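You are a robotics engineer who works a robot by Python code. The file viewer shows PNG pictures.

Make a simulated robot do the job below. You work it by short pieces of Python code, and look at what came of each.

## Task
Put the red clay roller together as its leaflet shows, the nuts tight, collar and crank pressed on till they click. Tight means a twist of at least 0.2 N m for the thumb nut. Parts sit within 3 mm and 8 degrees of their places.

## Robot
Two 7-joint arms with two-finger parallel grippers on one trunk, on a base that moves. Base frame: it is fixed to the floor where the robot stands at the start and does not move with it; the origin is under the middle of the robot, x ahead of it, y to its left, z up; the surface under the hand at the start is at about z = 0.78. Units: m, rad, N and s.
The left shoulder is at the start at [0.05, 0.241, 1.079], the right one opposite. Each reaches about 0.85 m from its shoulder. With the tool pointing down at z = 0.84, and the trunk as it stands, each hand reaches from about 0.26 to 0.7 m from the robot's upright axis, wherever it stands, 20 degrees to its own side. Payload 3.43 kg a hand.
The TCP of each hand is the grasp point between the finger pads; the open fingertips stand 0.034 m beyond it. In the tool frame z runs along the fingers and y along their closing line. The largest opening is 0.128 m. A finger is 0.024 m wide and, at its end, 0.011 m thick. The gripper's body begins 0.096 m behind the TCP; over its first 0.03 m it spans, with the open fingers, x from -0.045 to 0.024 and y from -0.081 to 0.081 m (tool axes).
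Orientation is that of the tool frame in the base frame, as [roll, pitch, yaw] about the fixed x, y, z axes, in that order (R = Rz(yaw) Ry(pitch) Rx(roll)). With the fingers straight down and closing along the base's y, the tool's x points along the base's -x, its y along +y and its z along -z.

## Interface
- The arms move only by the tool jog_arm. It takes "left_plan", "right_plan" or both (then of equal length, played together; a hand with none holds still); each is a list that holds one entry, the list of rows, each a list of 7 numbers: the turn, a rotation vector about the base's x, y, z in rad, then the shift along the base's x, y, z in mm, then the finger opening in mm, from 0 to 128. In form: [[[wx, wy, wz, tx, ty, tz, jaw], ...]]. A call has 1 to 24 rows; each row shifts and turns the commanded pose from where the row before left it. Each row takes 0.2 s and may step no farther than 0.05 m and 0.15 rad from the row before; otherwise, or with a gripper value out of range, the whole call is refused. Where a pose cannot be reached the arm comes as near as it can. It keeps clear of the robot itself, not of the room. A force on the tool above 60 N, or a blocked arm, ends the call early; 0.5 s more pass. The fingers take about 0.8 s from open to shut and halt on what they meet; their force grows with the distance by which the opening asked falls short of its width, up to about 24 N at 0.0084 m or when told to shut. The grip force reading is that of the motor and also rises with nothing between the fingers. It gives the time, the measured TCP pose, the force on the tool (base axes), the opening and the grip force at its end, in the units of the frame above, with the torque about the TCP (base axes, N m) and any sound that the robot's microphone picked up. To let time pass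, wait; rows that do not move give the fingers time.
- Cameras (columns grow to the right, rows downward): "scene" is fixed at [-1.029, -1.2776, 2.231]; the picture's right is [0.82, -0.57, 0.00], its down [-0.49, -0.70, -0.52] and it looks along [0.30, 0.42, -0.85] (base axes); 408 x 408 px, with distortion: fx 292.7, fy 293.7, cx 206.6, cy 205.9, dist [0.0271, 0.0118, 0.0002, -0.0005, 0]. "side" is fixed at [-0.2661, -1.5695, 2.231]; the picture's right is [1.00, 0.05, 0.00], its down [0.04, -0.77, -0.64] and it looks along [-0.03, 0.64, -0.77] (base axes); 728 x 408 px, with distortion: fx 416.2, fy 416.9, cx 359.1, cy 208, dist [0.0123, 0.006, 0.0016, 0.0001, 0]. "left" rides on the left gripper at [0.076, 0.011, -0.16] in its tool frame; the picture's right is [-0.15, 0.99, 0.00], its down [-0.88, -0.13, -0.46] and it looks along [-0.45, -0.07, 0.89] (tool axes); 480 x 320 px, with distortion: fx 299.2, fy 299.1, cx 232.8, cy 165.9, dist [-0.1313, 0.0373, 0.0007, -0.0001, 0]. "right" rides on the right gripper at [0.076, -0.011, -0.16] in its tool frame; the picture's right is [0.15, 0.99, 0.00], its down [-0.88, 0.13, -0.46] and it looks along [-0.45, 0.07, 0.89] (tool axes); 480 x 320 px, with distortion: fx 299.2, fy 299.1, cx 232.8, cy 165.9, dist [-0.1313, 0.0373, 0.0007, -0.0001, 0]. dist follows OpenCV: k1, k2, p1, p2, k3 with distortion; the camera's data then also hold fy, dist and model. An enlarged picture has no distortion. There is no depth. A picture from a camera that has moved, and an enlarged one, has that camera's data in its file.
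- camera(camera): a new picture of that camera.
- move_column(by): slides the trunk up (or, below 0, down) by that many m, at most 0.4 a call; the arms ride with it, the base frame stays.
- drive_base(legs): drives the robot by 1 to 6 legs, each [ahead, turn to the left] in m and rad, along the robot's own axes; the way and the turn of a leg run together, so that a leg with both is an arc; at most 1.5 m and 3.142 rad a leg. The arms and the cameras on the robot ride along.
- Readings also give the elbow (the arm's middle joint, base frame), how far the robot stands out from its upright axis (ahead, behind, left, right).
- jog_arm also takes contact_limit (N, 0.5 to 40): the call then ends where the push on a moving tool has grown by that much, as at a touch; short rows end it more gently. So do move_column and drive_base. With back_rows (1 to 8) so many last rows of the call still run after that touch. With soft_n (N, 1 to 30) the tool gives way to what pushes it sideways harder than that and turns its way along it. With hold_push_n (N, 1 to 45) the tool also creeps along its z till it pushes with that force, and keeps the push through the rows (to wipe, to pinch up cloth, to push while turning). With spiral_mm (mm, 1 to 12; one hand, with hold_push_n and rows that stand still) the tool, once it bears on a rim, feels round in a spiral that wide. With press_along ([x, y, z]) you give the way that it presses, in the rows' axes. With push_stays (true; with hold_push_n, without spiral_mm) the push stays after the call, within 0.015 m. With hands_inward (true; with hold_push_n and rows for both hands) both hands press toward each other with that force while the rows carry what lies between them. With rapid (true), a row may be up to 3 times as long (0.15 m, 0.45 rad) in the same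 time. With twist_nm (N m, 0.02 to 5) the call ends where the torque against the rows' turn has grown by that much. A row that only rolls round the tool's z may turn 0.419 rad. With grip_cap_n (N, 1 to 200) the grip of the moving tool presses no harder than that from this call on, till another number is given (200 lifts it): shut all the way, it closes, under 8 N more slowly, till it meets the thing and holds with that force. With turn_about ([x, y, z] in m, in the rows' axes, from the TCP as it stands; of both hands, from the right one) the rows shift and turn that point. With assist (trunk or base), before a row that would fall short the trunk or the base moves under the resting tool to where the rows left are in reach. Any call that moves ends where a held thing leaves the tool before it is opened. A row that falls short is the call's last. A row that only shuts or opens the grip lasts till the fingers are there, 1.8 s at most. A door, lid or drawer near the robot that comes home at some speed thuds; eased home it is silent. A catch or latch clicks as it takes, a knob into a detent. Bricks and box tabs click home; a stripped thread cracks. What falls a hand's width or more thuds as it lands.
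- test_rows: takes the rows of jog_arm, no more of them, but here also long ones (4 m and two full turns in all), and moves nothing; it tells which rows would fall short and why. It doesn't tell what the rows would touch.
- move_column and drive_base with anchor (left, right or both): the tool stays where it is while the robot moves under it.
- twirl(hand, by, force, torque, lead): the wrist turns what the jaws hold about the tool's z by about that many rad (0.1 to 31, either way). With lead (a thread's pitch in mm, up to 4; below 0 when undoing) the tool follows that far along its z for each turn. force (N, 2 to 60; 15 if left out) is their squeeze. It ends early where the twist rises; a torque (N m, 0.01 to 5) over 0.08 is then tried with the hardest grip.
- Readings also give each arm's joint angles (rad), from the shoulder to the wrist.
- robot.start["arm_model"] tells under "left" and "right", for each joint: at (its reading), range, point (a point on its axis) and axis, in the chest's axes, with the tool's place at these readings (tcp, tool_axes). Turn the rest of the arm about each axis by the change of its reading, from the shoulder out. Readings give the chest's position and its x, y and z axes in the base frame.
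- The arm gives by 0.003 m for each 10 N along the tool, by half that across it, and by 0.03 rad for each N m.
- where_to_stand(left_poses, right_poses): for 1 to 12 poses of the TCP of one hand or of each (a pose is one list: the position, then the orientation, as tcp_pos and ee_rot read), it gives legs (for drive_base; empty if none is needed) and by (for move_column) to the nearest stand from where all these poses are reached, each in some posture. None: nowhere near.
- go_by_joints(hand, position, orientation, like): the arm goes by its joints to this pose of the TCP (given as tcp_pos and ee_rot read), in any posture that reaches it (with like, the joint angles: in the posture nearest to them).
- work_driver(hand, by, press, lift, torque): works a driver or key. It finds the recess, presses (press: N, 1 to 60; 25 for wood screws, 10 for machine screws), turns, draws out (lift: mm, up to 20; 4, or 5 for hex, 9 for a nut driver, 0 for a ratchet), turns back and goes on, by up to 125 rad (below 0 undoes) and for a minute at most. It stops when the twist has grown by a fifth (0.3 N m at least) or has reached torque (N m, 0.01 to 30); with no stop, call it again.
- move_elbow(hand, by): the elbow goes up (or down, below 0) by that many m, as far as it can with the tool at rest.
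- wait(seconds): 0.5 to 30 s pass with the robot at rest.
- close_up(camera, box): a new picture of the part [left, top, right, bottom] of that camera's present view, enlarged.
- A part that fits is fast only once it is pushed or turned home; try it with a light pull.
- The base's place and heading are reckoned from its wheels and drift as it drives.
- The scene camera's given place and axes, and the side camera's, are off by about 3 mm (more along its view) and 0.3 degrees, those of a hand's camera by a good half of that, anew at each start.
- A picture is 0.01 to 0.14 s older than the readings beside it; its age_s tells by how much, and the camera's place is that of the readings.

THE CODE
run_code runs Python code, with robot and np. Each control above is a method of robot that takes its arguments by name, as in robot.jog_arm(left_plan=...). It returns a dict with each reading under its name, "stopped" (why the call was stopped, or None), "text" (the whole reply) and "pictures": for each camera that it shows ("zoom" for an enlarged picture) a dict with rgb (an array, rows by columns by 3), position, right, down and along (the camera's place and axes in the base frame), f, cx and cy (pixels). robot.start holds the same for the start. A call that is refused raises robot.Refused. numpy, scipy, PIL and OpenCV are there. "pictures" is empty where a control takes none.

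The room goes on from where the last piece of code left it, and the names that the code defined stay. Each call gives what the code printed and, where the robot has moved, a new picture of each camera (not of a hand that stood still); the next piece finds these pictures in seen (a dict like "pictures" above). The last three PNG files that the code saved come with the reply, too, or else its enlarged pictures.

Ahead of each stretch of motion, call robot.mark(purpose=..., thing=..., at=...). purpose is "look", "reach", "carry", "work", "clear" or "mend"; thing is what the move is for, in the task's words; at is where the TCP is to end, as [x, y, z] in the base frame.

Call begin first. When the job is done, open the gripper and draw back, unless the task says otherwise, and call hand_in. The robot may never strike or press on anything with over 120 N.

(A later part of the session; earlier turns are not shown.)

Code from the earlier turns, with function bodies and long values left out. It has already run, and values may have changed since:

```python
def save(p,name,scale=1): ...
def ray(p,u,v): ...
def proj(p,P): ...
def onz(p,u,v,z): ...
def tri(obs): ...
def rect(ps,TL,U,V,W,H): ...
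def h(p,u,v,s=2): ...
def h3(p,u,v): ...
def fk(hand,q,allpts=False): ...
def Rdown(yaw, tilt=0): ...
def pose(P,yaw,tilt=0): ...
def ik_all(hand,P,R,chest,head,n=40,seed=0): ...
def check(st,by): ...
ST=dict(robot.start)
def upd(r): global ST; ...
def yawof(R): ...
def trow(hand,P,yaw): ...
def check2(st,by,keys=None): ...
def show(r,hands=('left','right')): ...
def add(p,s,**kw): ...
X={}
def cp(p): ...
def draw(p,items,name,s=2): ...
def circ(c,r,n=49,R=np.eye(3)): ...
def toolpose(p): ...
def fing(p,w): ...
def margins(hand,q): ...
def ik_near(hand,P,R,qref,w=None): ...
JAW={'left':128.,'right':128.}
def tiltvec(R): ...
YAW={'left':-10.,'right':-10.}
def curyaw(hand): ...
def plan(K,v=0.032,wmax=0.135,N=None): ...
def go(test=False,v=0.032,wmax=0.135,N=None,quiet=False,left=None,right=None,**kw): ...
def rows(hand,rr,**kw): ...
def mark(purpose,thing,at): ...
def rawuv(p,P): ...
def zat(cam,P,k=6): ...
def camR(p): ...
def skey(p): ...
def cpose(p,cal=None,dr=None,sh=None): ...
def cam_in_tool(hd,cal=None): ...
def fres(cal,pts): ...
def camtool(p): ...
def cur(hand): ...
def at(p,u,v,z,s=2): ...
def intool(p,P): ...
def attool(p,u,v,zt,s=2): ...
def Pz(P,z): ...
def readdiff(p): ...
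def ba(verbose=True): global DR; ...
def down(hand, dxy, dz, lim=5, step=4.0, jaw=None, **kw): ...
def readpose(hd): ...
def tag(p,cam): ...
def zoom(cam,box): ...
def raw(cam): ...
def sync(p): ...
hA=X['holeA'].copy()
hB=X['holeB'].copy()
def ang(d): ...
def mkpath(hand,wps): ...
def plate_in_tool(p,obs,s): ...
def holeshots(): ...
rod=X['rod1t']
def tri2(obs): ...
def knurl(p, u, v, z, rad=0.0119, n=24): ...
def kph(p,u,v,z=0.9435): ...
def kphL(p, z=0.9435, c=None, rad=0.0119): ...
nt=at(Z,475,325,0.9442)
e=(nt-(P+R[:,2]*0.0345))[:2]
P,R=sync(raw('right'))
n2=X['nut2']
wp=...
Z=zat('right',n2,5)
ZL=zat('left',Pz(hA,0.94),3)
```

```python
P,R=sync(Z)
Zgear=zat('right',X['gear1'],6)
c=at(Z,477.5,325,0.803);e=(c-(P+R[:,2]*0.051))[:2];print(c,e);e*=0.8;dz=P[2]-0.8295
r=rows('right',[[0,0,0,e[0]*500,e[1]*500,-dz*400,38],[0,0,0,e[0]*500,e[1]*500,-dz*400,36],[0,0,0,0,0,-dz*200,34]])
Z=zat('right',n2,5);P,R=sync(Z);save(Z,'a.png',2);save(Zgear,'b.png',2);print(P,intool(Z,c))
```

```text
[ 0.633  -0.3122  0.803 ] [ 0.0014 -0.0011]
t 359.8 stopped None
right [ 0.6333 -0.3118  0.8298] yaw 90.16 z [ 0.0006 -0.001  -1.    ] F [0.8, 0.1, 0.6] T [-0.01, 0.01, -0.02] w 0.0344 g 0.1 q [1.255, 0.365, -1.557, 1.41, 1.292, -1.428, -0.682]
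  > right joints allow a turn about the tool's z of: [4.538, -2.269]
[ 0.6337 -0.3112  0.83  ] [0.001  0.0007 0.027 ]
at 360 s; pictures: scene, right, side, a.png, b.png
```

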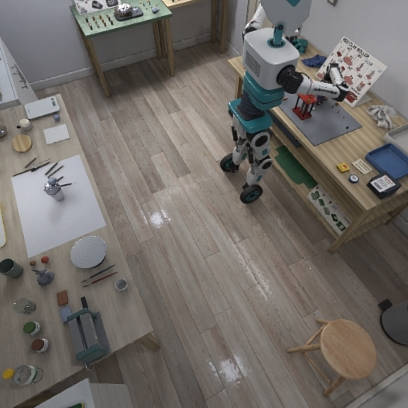

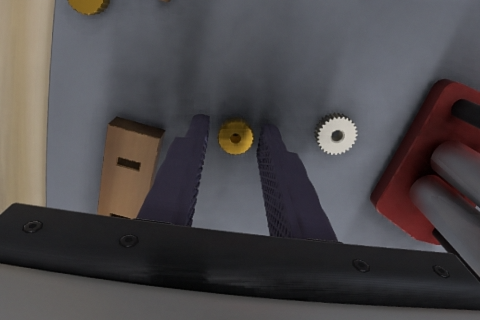

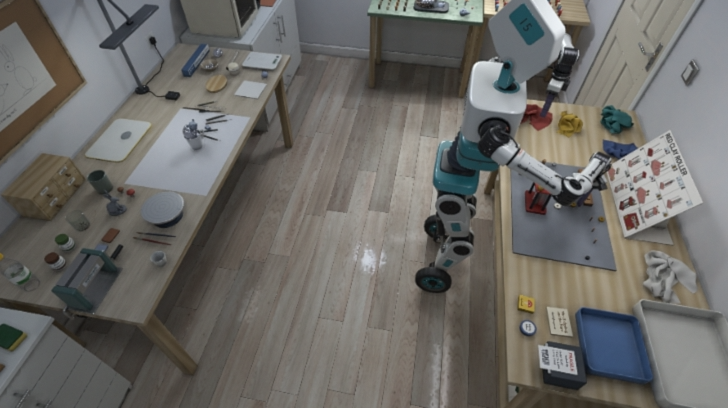

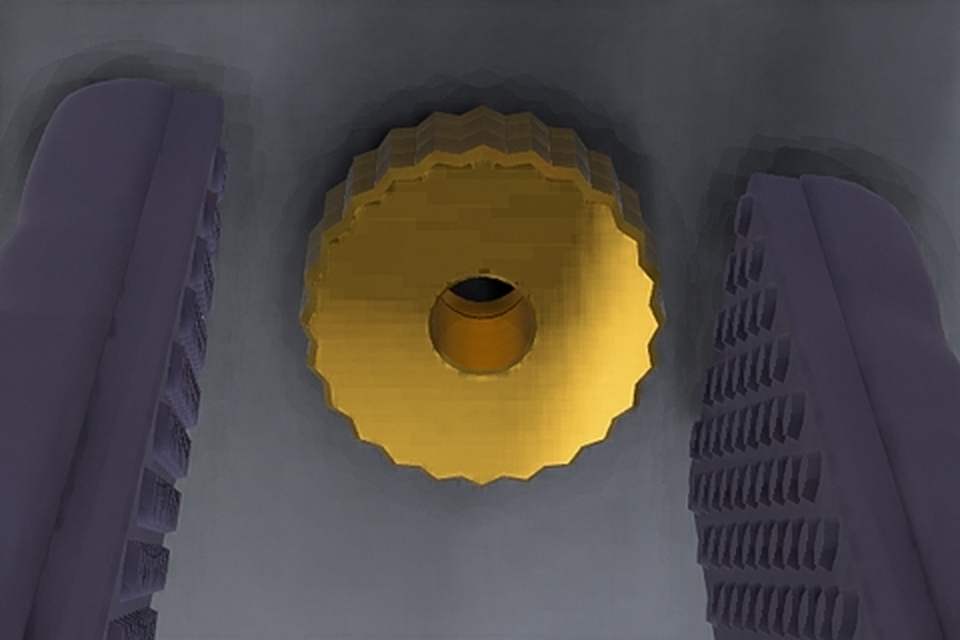

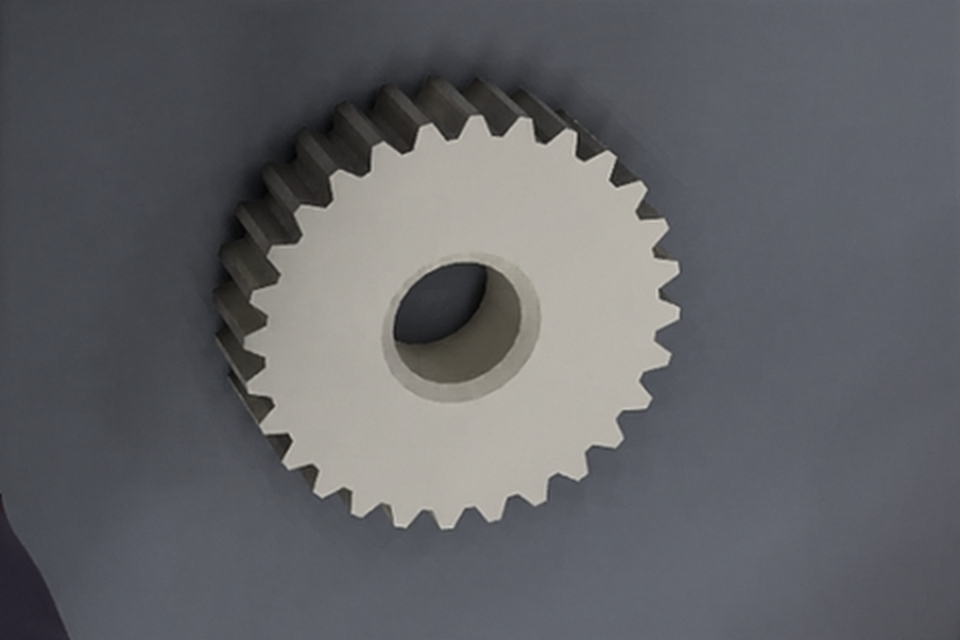

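```python
o=attool(Z,483,323,0.027);print(o);e=R[:,0]*o[0]
r=rows('right',[[0,0,0,e[0]*900,e[1]*900,-0.5,30],[0,0,0,0,0,0,0]])
if ST['right_grip_force']<20: r=rows('right',[[0,0,0,0,0,0,0]])
Zg=zat('right',n2,5);P,R=sync(Zg);save(Zg,'c.png',2);print(P)
rod=X['rod3t']
mark('carry','second thumb nut',Pz(rod,0.975))
wp=[(P+[0,0,0.06],92,0),(np.array([0.61,-0.30,1.0]),125,0),(np.array([0.50,-0.265,1.045]),175,0),(Pz(rod,1.038),190,0)]
if go(right=wp,test=True):
    go(right=wp)
    rows('right',[[0,0,0,0,0,-9,0],[0,0,0,0,0,-6,0],[0,0,0,0,0,-4,0]])
Z=zat('right',Pz(rod,0.96),4);save(Z,'a.png',2);print(camtool(Z)[0])
Zw0=zat('right',Pz(hB,0.95),3);save(Zw0,'b.png',2)
```

```text
[0.0011 0.0011 0.027 ]
t 360.5 stopped None
right [ 0.6341 -0.3118  0.83  ] yaw 90.16 z [ 0.0016 -0.001  -1.    ] F [0.2, 0.5, 0.4] T [0.04, -0.01, 0.01] w 0.0235 g 24.6 q [1.255, 0.37, -1.557, 1.414, 1.292, -1.428, -0.682]
  > right joints allow a turn about the tool's z of: [4.538, -2.269]
[ 0.6335 -0.3115  0.8306]
17 rows: every row is in reach
t 364.3 stopped None
right [ 0.451  -0.2596  1.0372] yaw -170.15 z [-0.0013  0.0075 -1.    ] F [0.3, -0.3, -0.5] T [0.01, 0.01, 0.0] w 0.0235 g 23.7 q [1.593, 0.456, -1.363, 2.19, 1.716, -1.73, -1.74]
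  > right joints allow a turn about the tool's z of: [5.585, -1.222]
t 365.2 stopped None
right [ 0.4526 -0.261   1.0191] yaw -170.26 z [-0.0013  0.0075 -1.    ] F [0.6, -0.1, -0.4] T [-0.02, -0.01, 0.0] w 0.0235 g 23.6 q [1.555, 0.466, -1.398, 2.196, 1.66, -1.707, -1.751]
  > right joints allow a turn about the tool's z of: [4.712, -1.222]
[ 0.4527 -0.2604  1.0187]
at 365 s; pictures: scene, right, side, c.png, a.png, b.png
```

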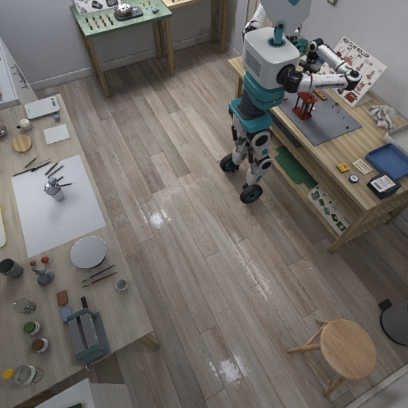

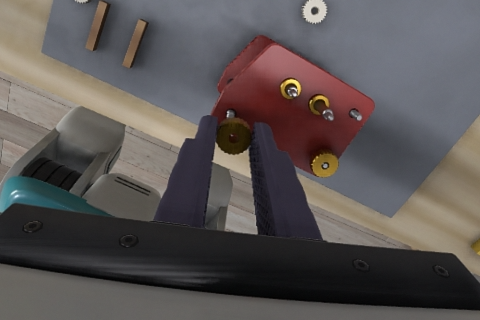

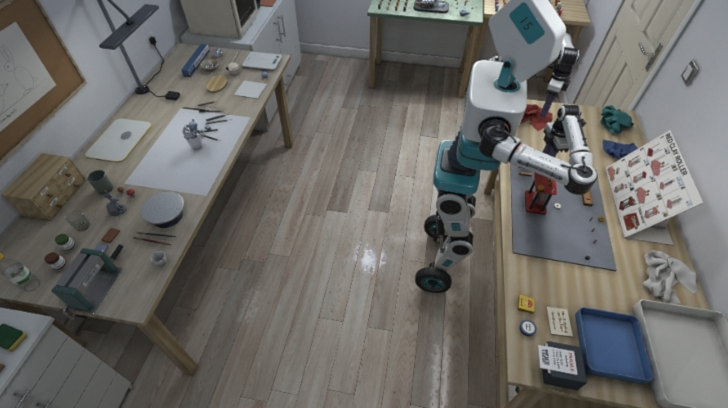

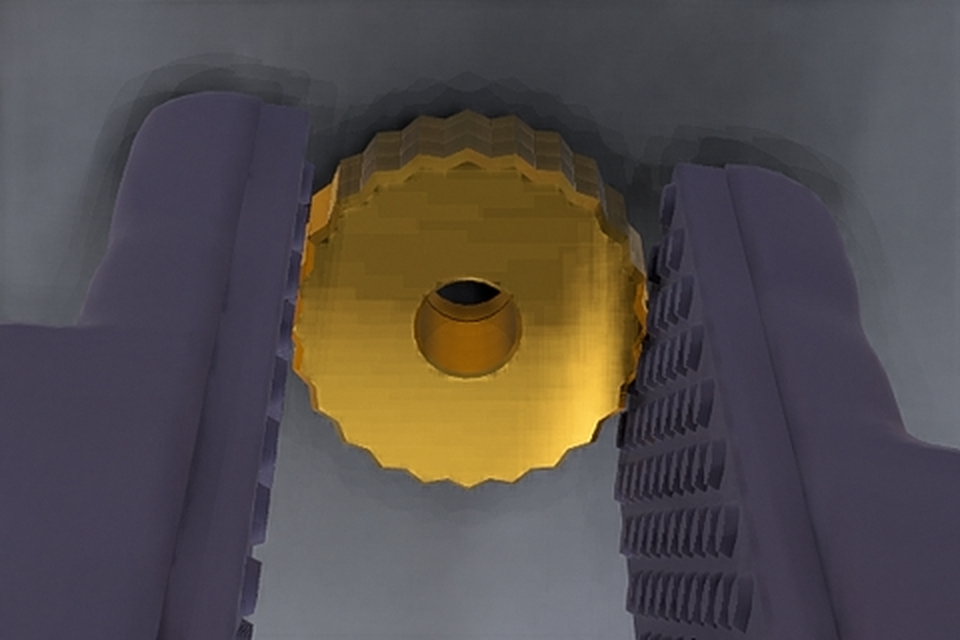

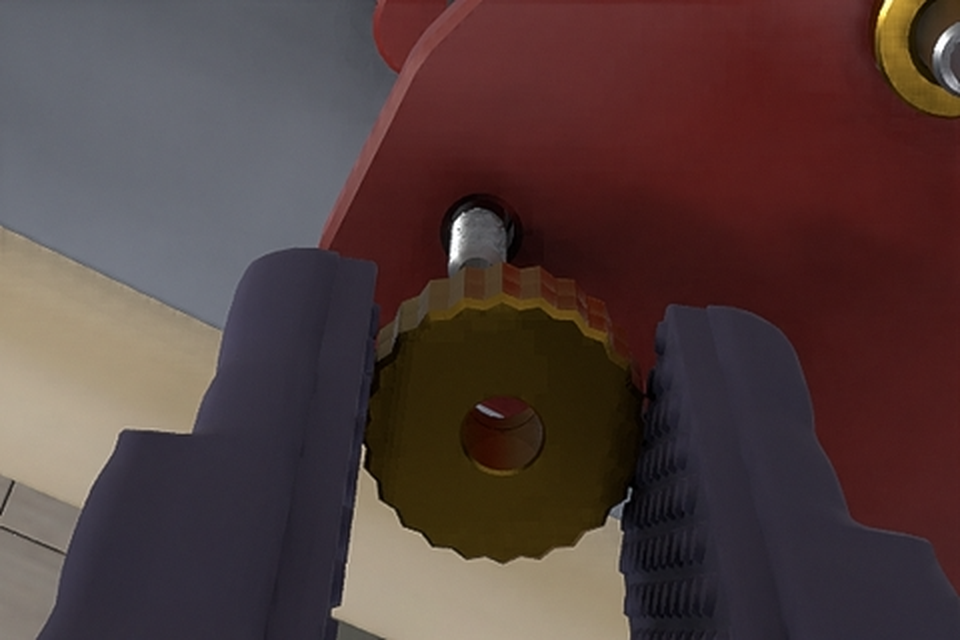

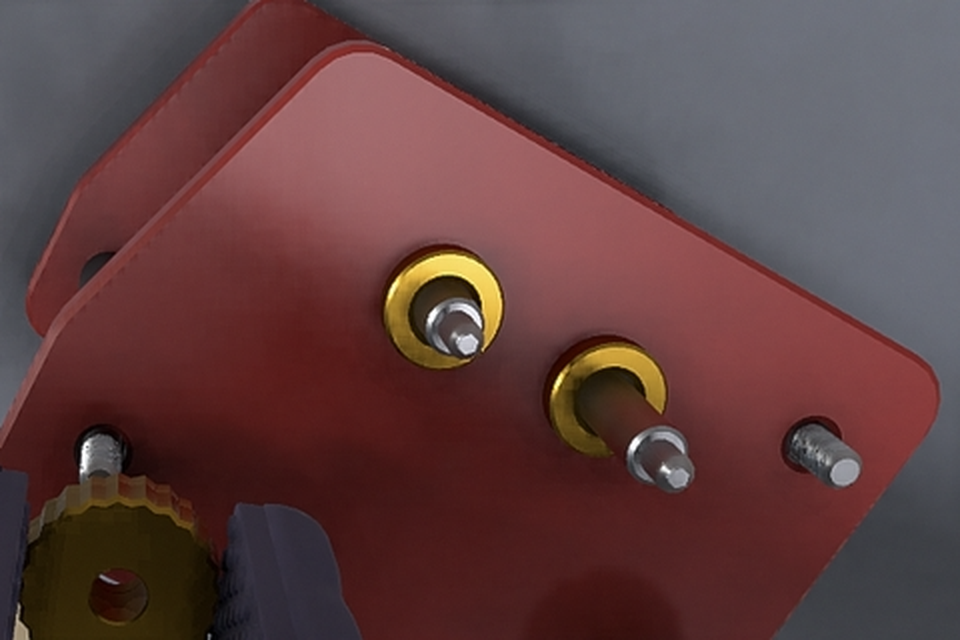

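```python
P,R=sync(Z)
offn=attool(Z,502.5,433,0.0275);print(offn)
rt=at(Z,477,277,0.9440);print(rt-X['rod3t'])
o0=dict(shB=(466,343),shA=(678,476),rod2t=(845,471))
ref={k:at(Zw0,*o0[k],X[k][2]) for k in o0}
for k in ref: print(k,ref[k]-X[k])
nb=P+R@np.array([offn[0],offn[1],0.0405]);print(nb,(rt-nb))
w=np.cross(R[:,2],[0,0,-1])*0.6
e=(rt-nb-np.cross(w,R[:,2]*0.04))[:2]*0.8
r=rows('right',[[*(w*0.5),e[0]*500,e[1]*500,-12,0],[*(w*0.5),e[0]*500,e[1]*500,-11,0],[0,0,0,0,0,-5,0],[0,0,0,0,0,-3,0]])
Zw1=zat('right',Pz(hB,0.95),2.4);save(Zw1,'a.png',2);print(camtool(Zw1)[0])
```

```text
[ 0.0006 -0.0001  0.0275]
[-0.0006  0.0004  0.    ]
shB [-0.0005  0.      0.    ]
shA [-0.0003  0.0005  0.    ]
rod2t [-0.0001  0.0005  0.    ]
[ 0.4532 -0.2599  0.9782] [-0.0024  0.0021 -0.0342]
t 366.3 stopped None
right [ 0.45   -0.2575  0.9871] yaw -170.20 z [ 0.0022 -0.0012 -1.    ] F [-0.4, 1.1, -0.6] T [0.01, -0.01, -0.01] w 0.0235 g 24.2 q [1.499, 0.459, -1.461, 2.215, 1.562, -1.672, -1.735]
  > right joints allow a turn about the tool's z of: [4.712, -1.222]
[ 0.45   -0.2572  0.987 ]
at 366 s; pictures: scene, right, side, a.png
```

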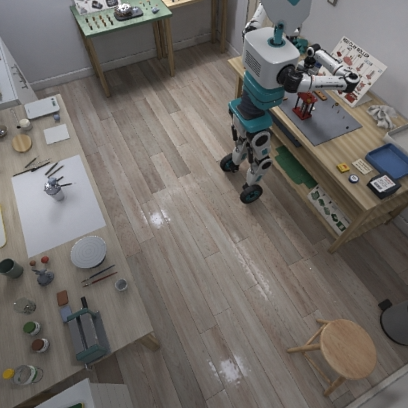

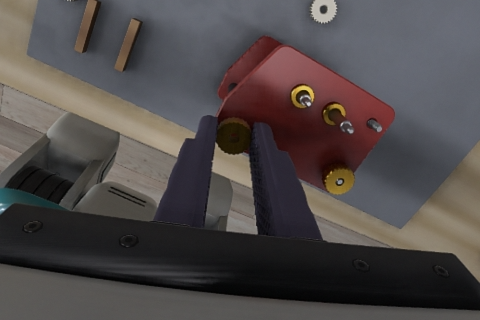

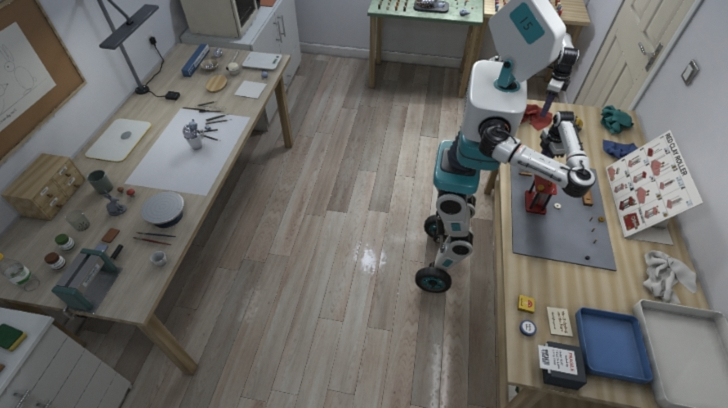

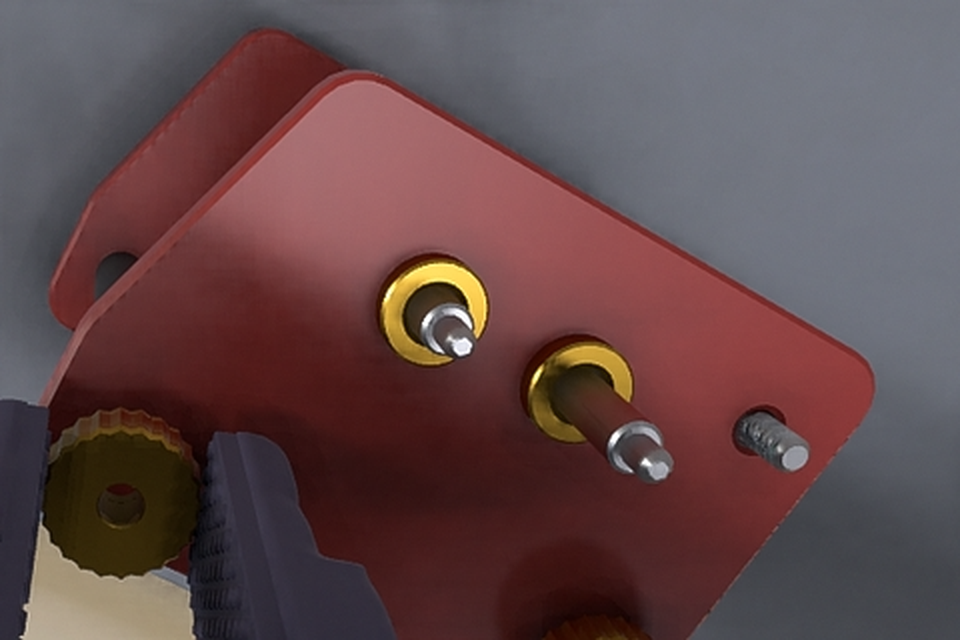

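```python
P,R=sync(Zw1)
o1=dict(shB=(462,347),shA=(658,470),rod2t=(794,458))
d=np.array([at(Zw1,*o1[k],X[k][2])-ref[k] for k in o1]);print(d)
rt1=rt+d.mean(0);nb=P+R@np.array([offn[0],offn[1],0.0405]);e=(rt1-nb)[:2];print(rt1,nb,e)
if np.linalg.norm(e)<0.002:
    r=down('right',e*0.7,0.015,lim=3,step=1.5)
Z=zat('right',Pz(rod,0.95),5);save(Z,'a.png',2);print(camtool(Z)[0])
ZL=zat('left',Pz(rod,0.94),5);save(ZL,'b.png',2)
```

```text
[[-0.0001 -0.0001  0.    ]
 [-0.0002  0.0001  0.    ]
 [-0.0003  0.0002  0.    ]]
[ 0.4506 -0.2577  0.944 ] [ 0.4508 -0.257   0.9465] [-0.0002 -0.0007]
t 367.7 stopped stopped in row 4 (right hand): the force on the tool changed by as much as was asked; the commanded pose now lies on the row's line, as far along as the tool got
right [ 0.45   -0.2584  0.9839] yaw -170.20 z [ 0.0042 -0.0009 -1.    ] F [1.0, -0.3, -0.3] T [0.0, -0.05, 0.0] w 0.0235 g 24.3 q [1.494, 0.461, -1.466, 2.215, 1.553, -1.667, -1.735]
  > right joints allow a turn about the tool's z of: [4.712, -1.222]
  > stopped in row 4 (right hand): the force on the tool changed by as much as was asked; the commanded pose now lies on the row's line, as far along as the tool got
cam pose [ 0.4503 -0.2583  0.9832]
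[ 0.4503 -0.2583  0.9832]
at 368 s; pictures: scene, side, a.png, b.png
```

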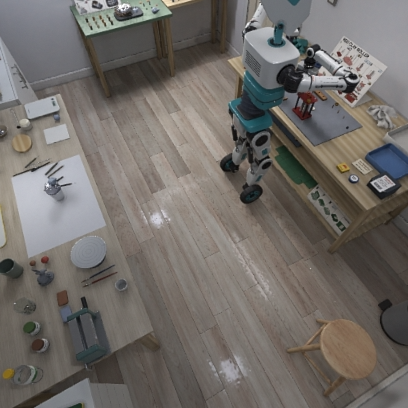

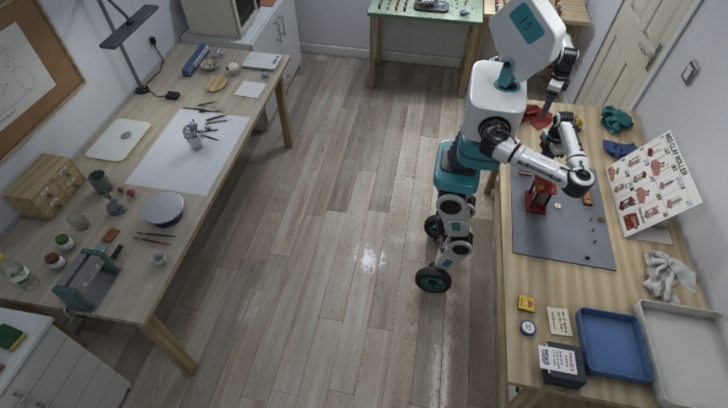

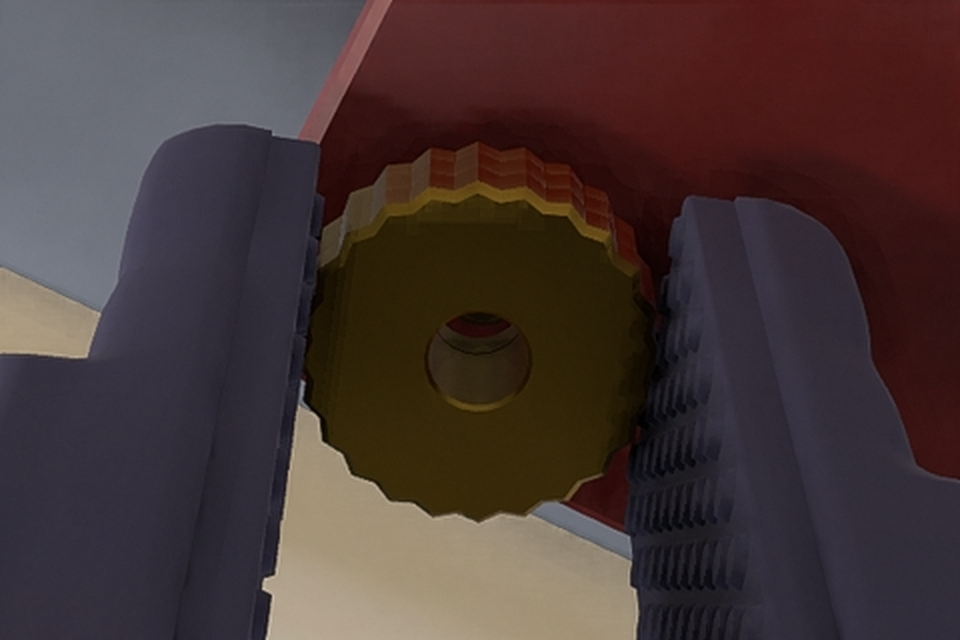

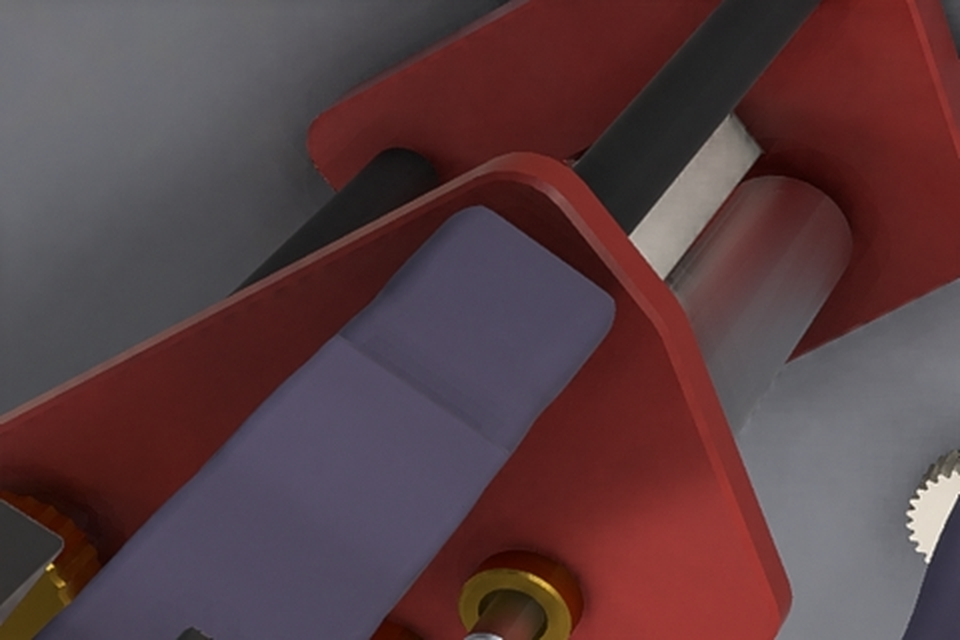

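```python
P,R=sync(Z)
print(attool(Z,479,360,0.0275),attool(Z,481,326,0.0405),attool(Z,481,319,0.0395),attool(Z,480,338,0.0405))
Zw1=zat('right',Pz(hB,0.95),2.4);save(Zw1,'a.png',2)
Z6=zat('right',Pz(rod,0.953),12);save(Z6,'b.png',2)
```

```text
[ 0.0005 -0.      0.0275] [-0.0021  0.0005  0.0405] [-0.0012  0.0004  0.0395] [-0.003   0.0006  0.0405]
at 368 s; pictures: a.png, b.png
```

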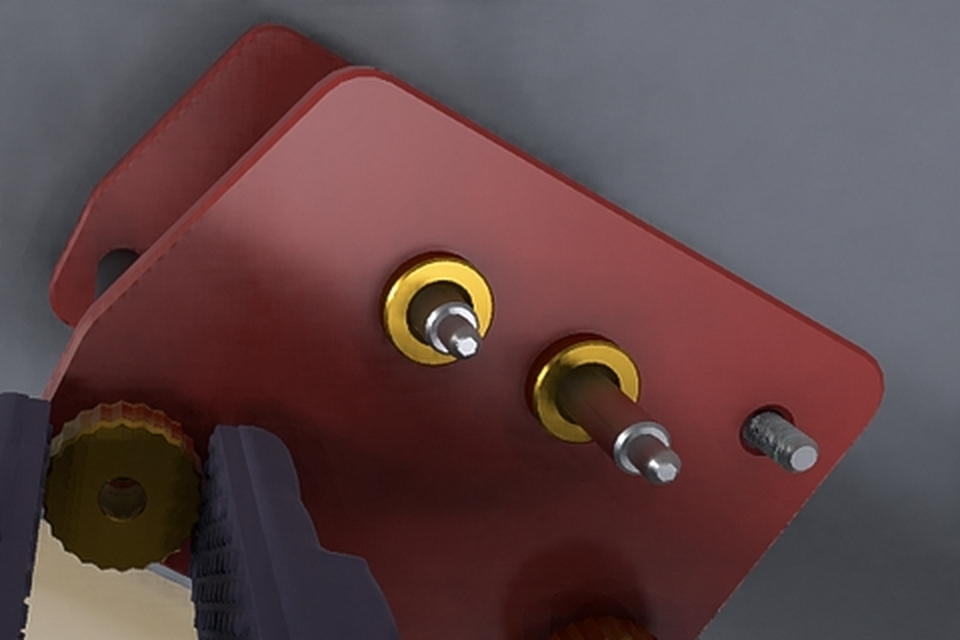

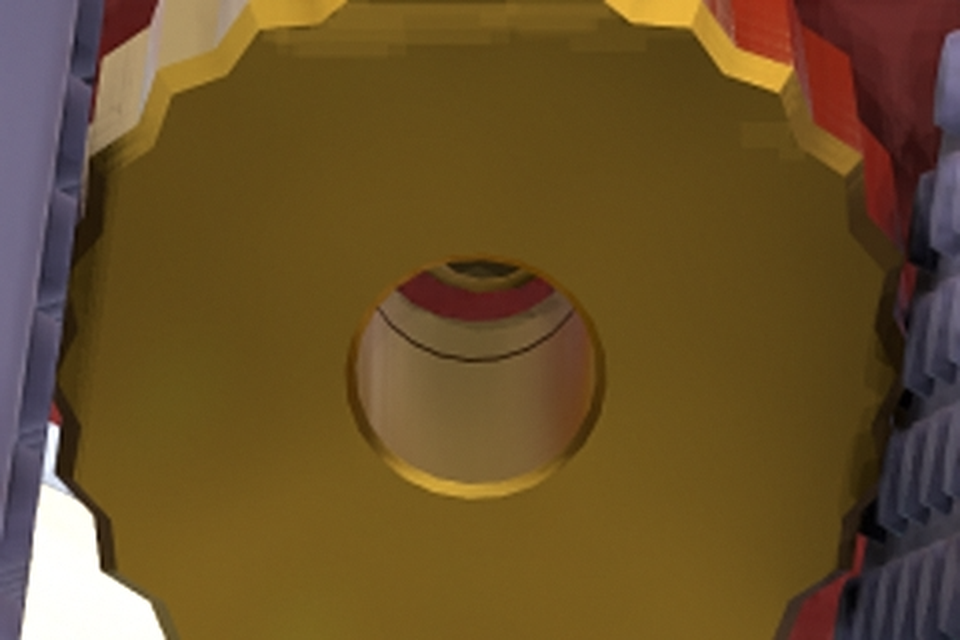

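```python
a1=attool(Z6,485,277,0.0395);a2=attool(Z6,476,321,0.040);cc=attool(Z6,476,376,0.0275);print(a1,a2,cc)
o1=dict(shB=(466,347),shA=(667,472),rod2t=(804,459))
d=np.array([at(Zw1,*o1[k],X[k][2])-ref[k] for k in o1]);rt1=rt+d.mean(0);print(intool(Zw1,rt1))
ev=np.array([a1[0]+0.002-cc[0],a1[1]-0.0003-cc[1],0]);print(ev)
ef=intool(Zw1,rt1)-cc;print(ef)
et=(ev+ef)/2;et[2]=0;e=(R@et)[:2];print(e)
r=rows('right',[[0,0,0,e[0]*1000,e[1]*1000,0.3,0]])
r=down('right',np.zeros(2),0.012,lim=4,step=1.5)
Z=zat('right',Pz(rod,0.95),6);save(Z,'a.png',2);print(camtool(Z)[0])
```

```text
[-0.0012  0.0005  0.0395] [-0.0028  0.0005  0.04  ] [ 0.0004 -0.      0.0275]
[ 0.0004 -0.      0.0392]
[0.0004 0.0002 0.    ]
[0.     0.     0.0117]
[ 0.0002 -0.0001]
t 368.0 stopped None
right [ 0.4499 -0.2584  0.984 ] yaw -170.20 z [ 0.0078  0.0019 -1.    ] F [2.7, 0.2, -0.6] T [0.01, -0.13, -0.01] w 0.0235 g 24.2 q [1.494, 0.461, -1.466, 2.22, 1.55, -1.667, -1.731]
  > right joints allow a turn about the tool's z of: [4.712, -1.222]
t 370.1 stopped stopped in row 8 (right hand): the force on the tool changed by as much as was asked; the commanded pose now lies on the row's line, as far along as the tool got
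right [ 0.4503 -0.259   0.977 ] yaw -170.15 z [-0.0001  0.0006 -1.    ] F [1.3, 2.0, -0.9] T [0.02, -0.05, -0.01] w 0.0235 g 24.2 q [1.48, 0.463, -1.478, 2.211, 1.536, -1.66, -1.742]
  > right joints allow a turn about the tool's z of: [4.712, -1.222]
  > stopped in row 8 (right hand): the force on the tool changed by as much as was asked; the commanded pose now lies on the row's line, as far along as the tool got
cam pose [ 0.4507 -0.2583  0.9773]
[ 0.4507 -0.2583  0.9773]
at 370 s; pictures: scene, right, side, a.png
```

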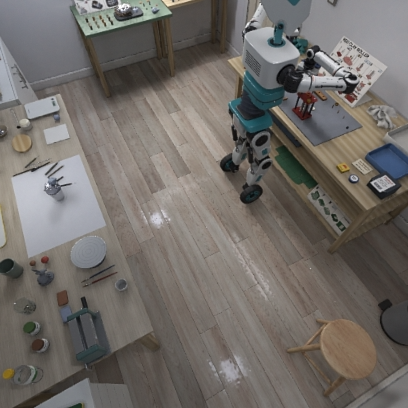

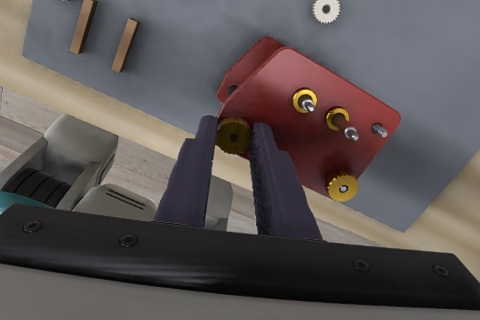

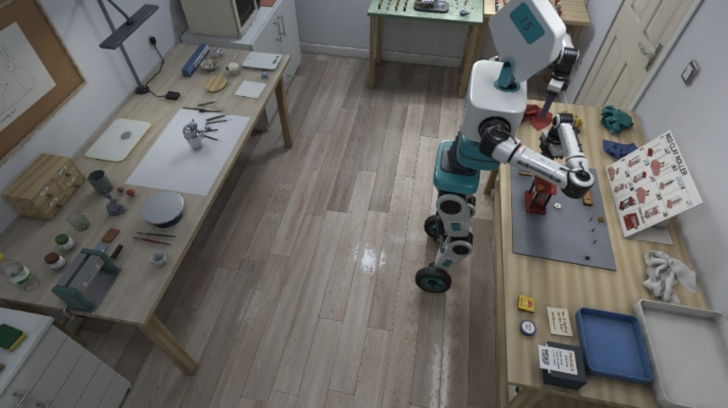

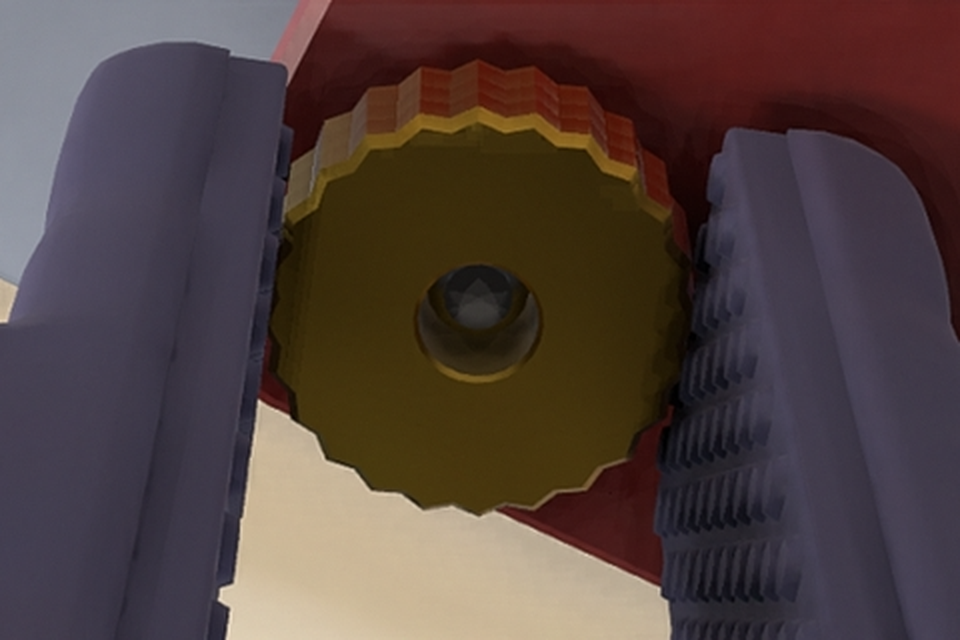

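```python
mark('work','second thumb nut',Pz(rod,0.970))
def brief(r,hand='right'):
    upd(r);p,R=cur(hand);print(r['t'],r['stopped'],np.round(p,4),'yaw %.0f'%yawof(R),'F',r[hand+'_force'],'Tz',r[hand+'_ft_torque'][2],'w',r[hand+'_grip_width'],'g',r[hand+'_grip_force'],'q7',r[hand+'_joint angles'][6],[l for l in r['text'].split('\n') if 'sound' in l or 'heard' in l])
def jog(rr,hand='right',**kw):
    r=robot.jog_arm(**{hand+'_plan':[[list(map(float,x)) for x in rr]]},**kw);JAW[hand]=float(rr[-1][6]);brief(r,hand);return r
prof=[0.25]+[0.415]*9+[0.25]
def fwd(j=0,**kw): return jog([[0,0,-a,0,0,0,j] for a in prof],twist_nm=0.12,**kw)
def back(dz=-0.7):
    r=jog([[0,0,0,0,0,dz,31],[0,0,0,0,0,0,31]]+[[0,0,a,0,0,0,31] for a in prof])
    return jog([[0,0,0,0,0,0,0]])
r=jog([[0,0,0,0,0,-1.2,0]])
r=fwd()
if not r['stopped']:
    back();r=fwd()
Z=zat('right',Pz(rod,0.948),6);save(Z,'a.png',2);print(camtool(Z)[0])
ZL=zat('left',Pz(hB,0.94),3);save(ZL,'b.png',2)
```

```text
370.3 None [ 0.4503 -0.259   0.977 ] yaw -170 F [3.5, 1.1, -0.3] Tz 0.03 w 0.0235 g 23.6 q7 -1.74 []
372.9 None [ 0.4492 -0.2576  0.976 ] yaw -52 F [3.2, 3.2, 0.3] Tz 0.02 w 0.0235 g 24.2 q7 2.489 []
376.4 None [ 0.4491 -0.2592  0.9755] yaw -170 F [0.2, 0.5, 1.0] Tz 0.01 w 0.0305 g 0.0 q7 -1.742 []
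377.2 None [ 0.4491 -0.2591  0.9755] yaw -170 F [0.0, 0.5, -0.8] Tz 0.02 w 0.0232 g 24.0 q7 -1.744 []
380.0 None [ 0.4493 -0.2585  0.9756] yaw -53 F [4.0, -1.7, -1.0] Tz 0.07 w 0.0231 g 23.7 q7 2.505 []
[ 0.4491 -0.2579  0.9751]
at 380 s; pictures: scene, right, side, a.png, b.png
```

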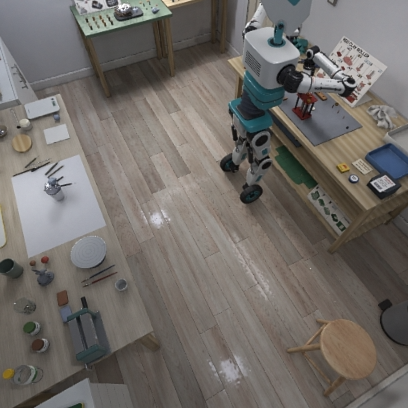

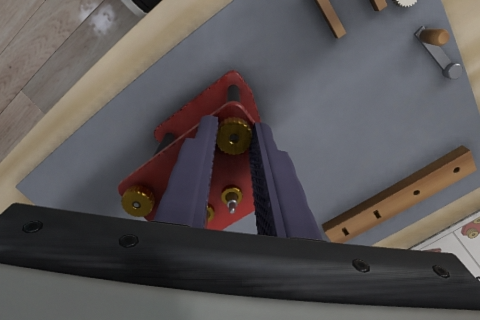

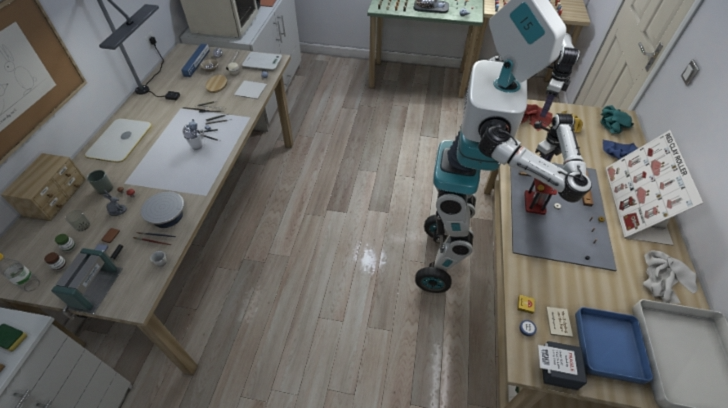

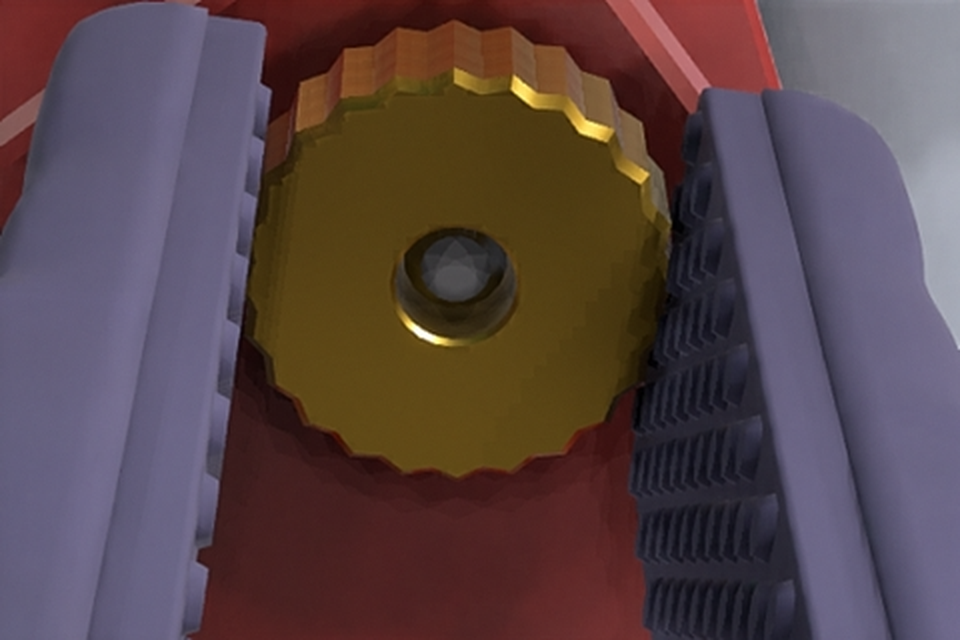

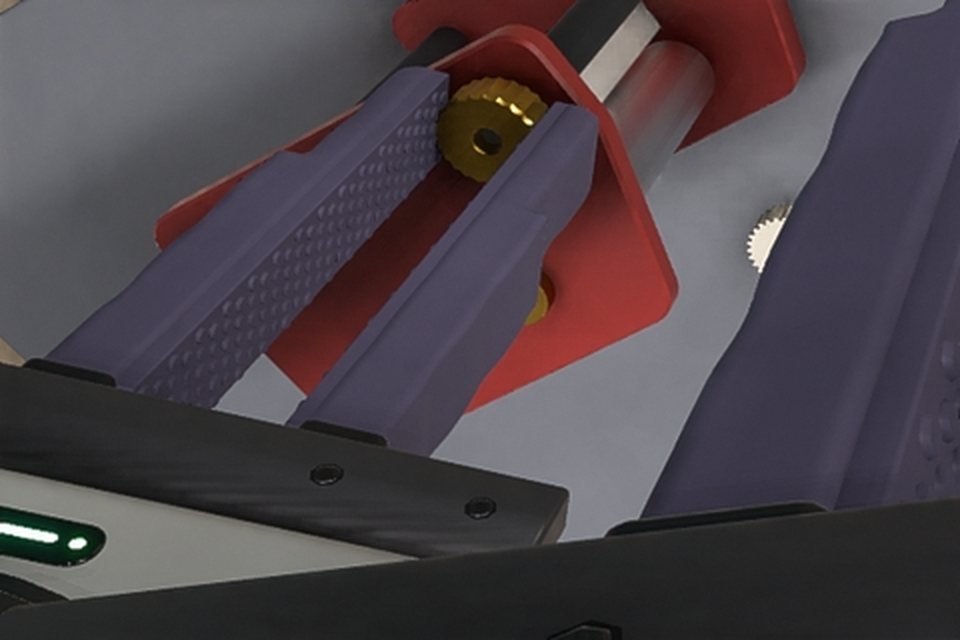

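```python
def back(dz=-0.7,dxy=(0,0)):
    r=jog([[0,0,0,0,0,0,31],[0,0,0,dxy[0],dxy[1],dz,31]]+[[0,0,a,0,0,0,31] for a in prof])
    return jog([[0,0,0,0,0,0,0]])
for i in range(6):
    back(dxy=(0.8,0) if i==0 else (0,0));r=fwd()
    if r['stopped'] or np.linalg.norm(r['right_force'])>8 or r['right_ft_torque'][2]>0.11: break
Z=zat('right',Pz(rod,0.945),6);save(Z,'a.png',2);print(camtool(Z)[0])
ZL=zat('left',Pz(hB,0.94),3);save(ZL,'b.png',2)
```

```text
384.1 None [ 0.4498 -0.2574  0.973 ] yaw -170 F [1.0, -0.3, 0.5] Tz 0.01 w 0.0313 g 0.0 q7 -1.744 []
384.8 None [ 0.4498 -0.2577  0.973 ] yaw -170 F [-0.2, -0.6, 1.2] Tz -0.02 w 0.0237 g 23.9 q7 -1.745 []
387.9 None [ 0.4513 -0.2583  0.9728] yaw -53 F [1.5, 2.8, -2.6] Tz -0.03 w 0.0237 g 23.6 q7 2.485 []
392.0 None [ 0.4502 -0.2566  0.9752] yaw -170 F [0.0, -0.5, 0.4] Tz -0.01 w 0.0306 g 0.2 q7 -1.745 []
392.8 None [ 0.4502 -0.2567  0.9751] yaw -170 F [0.3, 0.2, 0.1] Tz 0.0 w 0.0231 g 24.0 q7 -1.745 []
395.5 None [ 0.4505 -0.2574  0.9743] yaw -53 F [-2.0, -0.3, 3.1] Tz -0.01 w 0.0231 g 24.1 q7 2.491 []
398.9 None [ 0.4511 -0.2579  0.973 ] yaw -170 F [0.7, 0.0, 0.7] Tz 0.0 w 0.0311 g 0.1 q7 -1.747 []
399.6 None [ 0.4512 -0.2582  0.9731] yaw -170 F [0.1, -1.2, -0.7] Tz 0.0 w 0.0235 g 24.0 q7 -1.744 []
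402.2 None [ 0.4502 -0.2575  0.9735] yaw -53 F [-0.3, 0.3, 0.1] Tz 0.04 w 0.0235 g 24.0 q7 2.485 []
405.4 None [ 0.4505 -0.2577  0.9735] yaw -170 F [0.1, -1.1, -0.1] Tz 0.01 w 0.0303 g 0.1 q7 -1.747 []
406.2 None [ 0.4504 -0.2575  0.9735] yaw -170 F [-0.5, 0.6, -0.7] Tz 0.0 w 0.0235 g 24.0 q7 -1.747 []
409.2 stopped in row 11 (right hand): the torque grew by the amount asked; the commanded pose is now the measured one [ 0.4514 -0.26    0.9718] yaw -52 F [-0.1, 0.1, 0.1] Tz -0.12 w 0.0237 g 24.1 q7 2.477 []
[ 0.4511 -0.2586  0.9721]
at 409 s; pictures: scene, side, a.png, b.png
```

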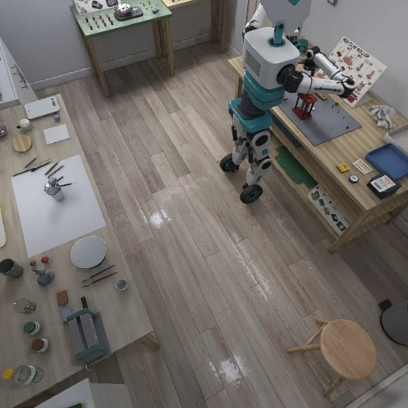

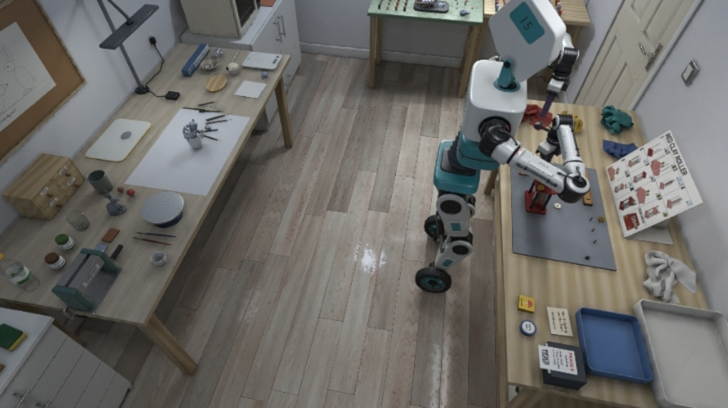

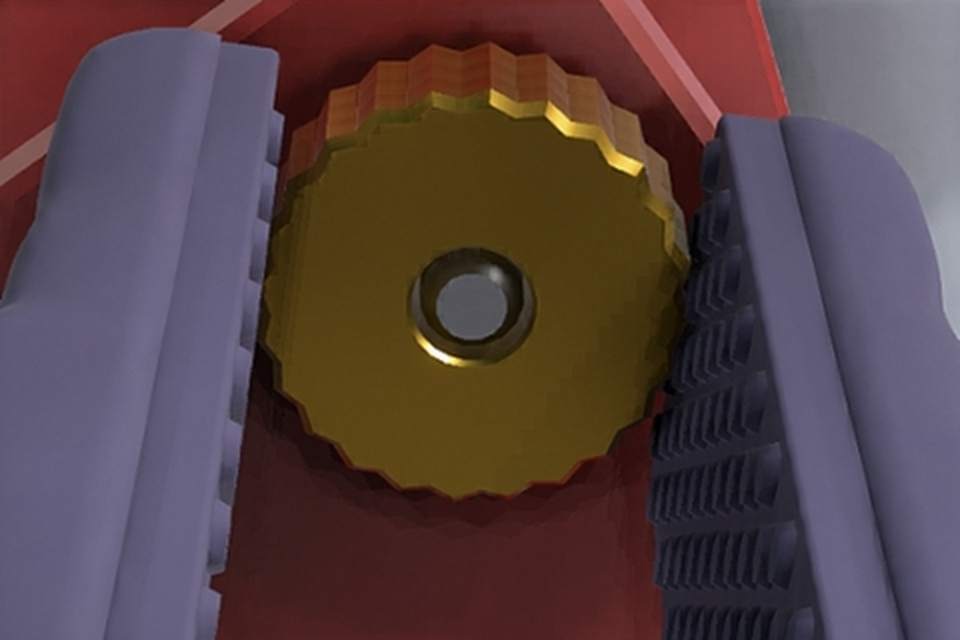

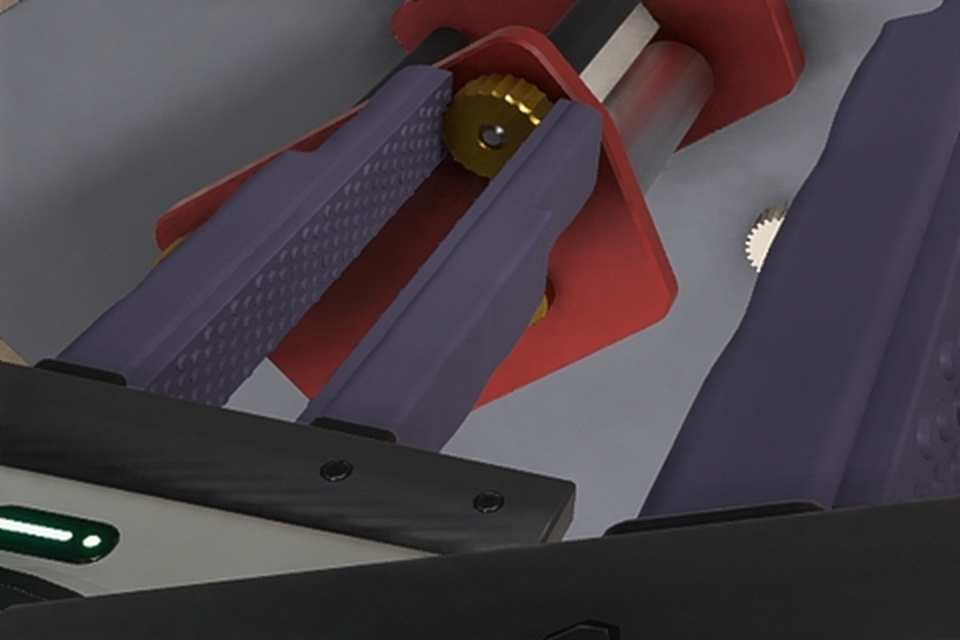

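```python
P,R=sync(Z);nt=at(Z,472,306,0.9442);print(nt,P,R[:,2])
w=np.cross(R[:,2],[0,0,-1])*0.6;e=(nt-P)[:2]*0.6
r=jog([[0,0,0,0,0,0,30],[0,0,0,0,0,0,30],[w[0],w[1],0.14,e[0]*1000,e[1]*1000,5,30],[0,0,0.14,0,0,4.5,30],[0,0,0.4,0,0,0,22],[0,0,0.4,0,0,0,14],[0,0,0.4,0,0,0,14],[0,0,0.4,0,0,0,14],[0,0,0.2,0,0,0,14]])
Z=zat('right',Pz(rod,0.945),6);save(Z,'a.png',2);print(camtool(Z)[0])
```

```text
[ 0.4506 -0.258   0.9442] [ 0.4511 -0.2586  0.9721] [-0.0013  0.0016 -1.    ]
411.9 None [ 0.4513 -0.2574  0.9818] yaw 67 F [0.6, 0.9, -0.5] Tz 0.03 w 0.0137 g 0.0 q7 0.396 []
[ 0.4516 -0.2572  0.9813]
at 412 s; pictures: scene, right, side, a.png
```

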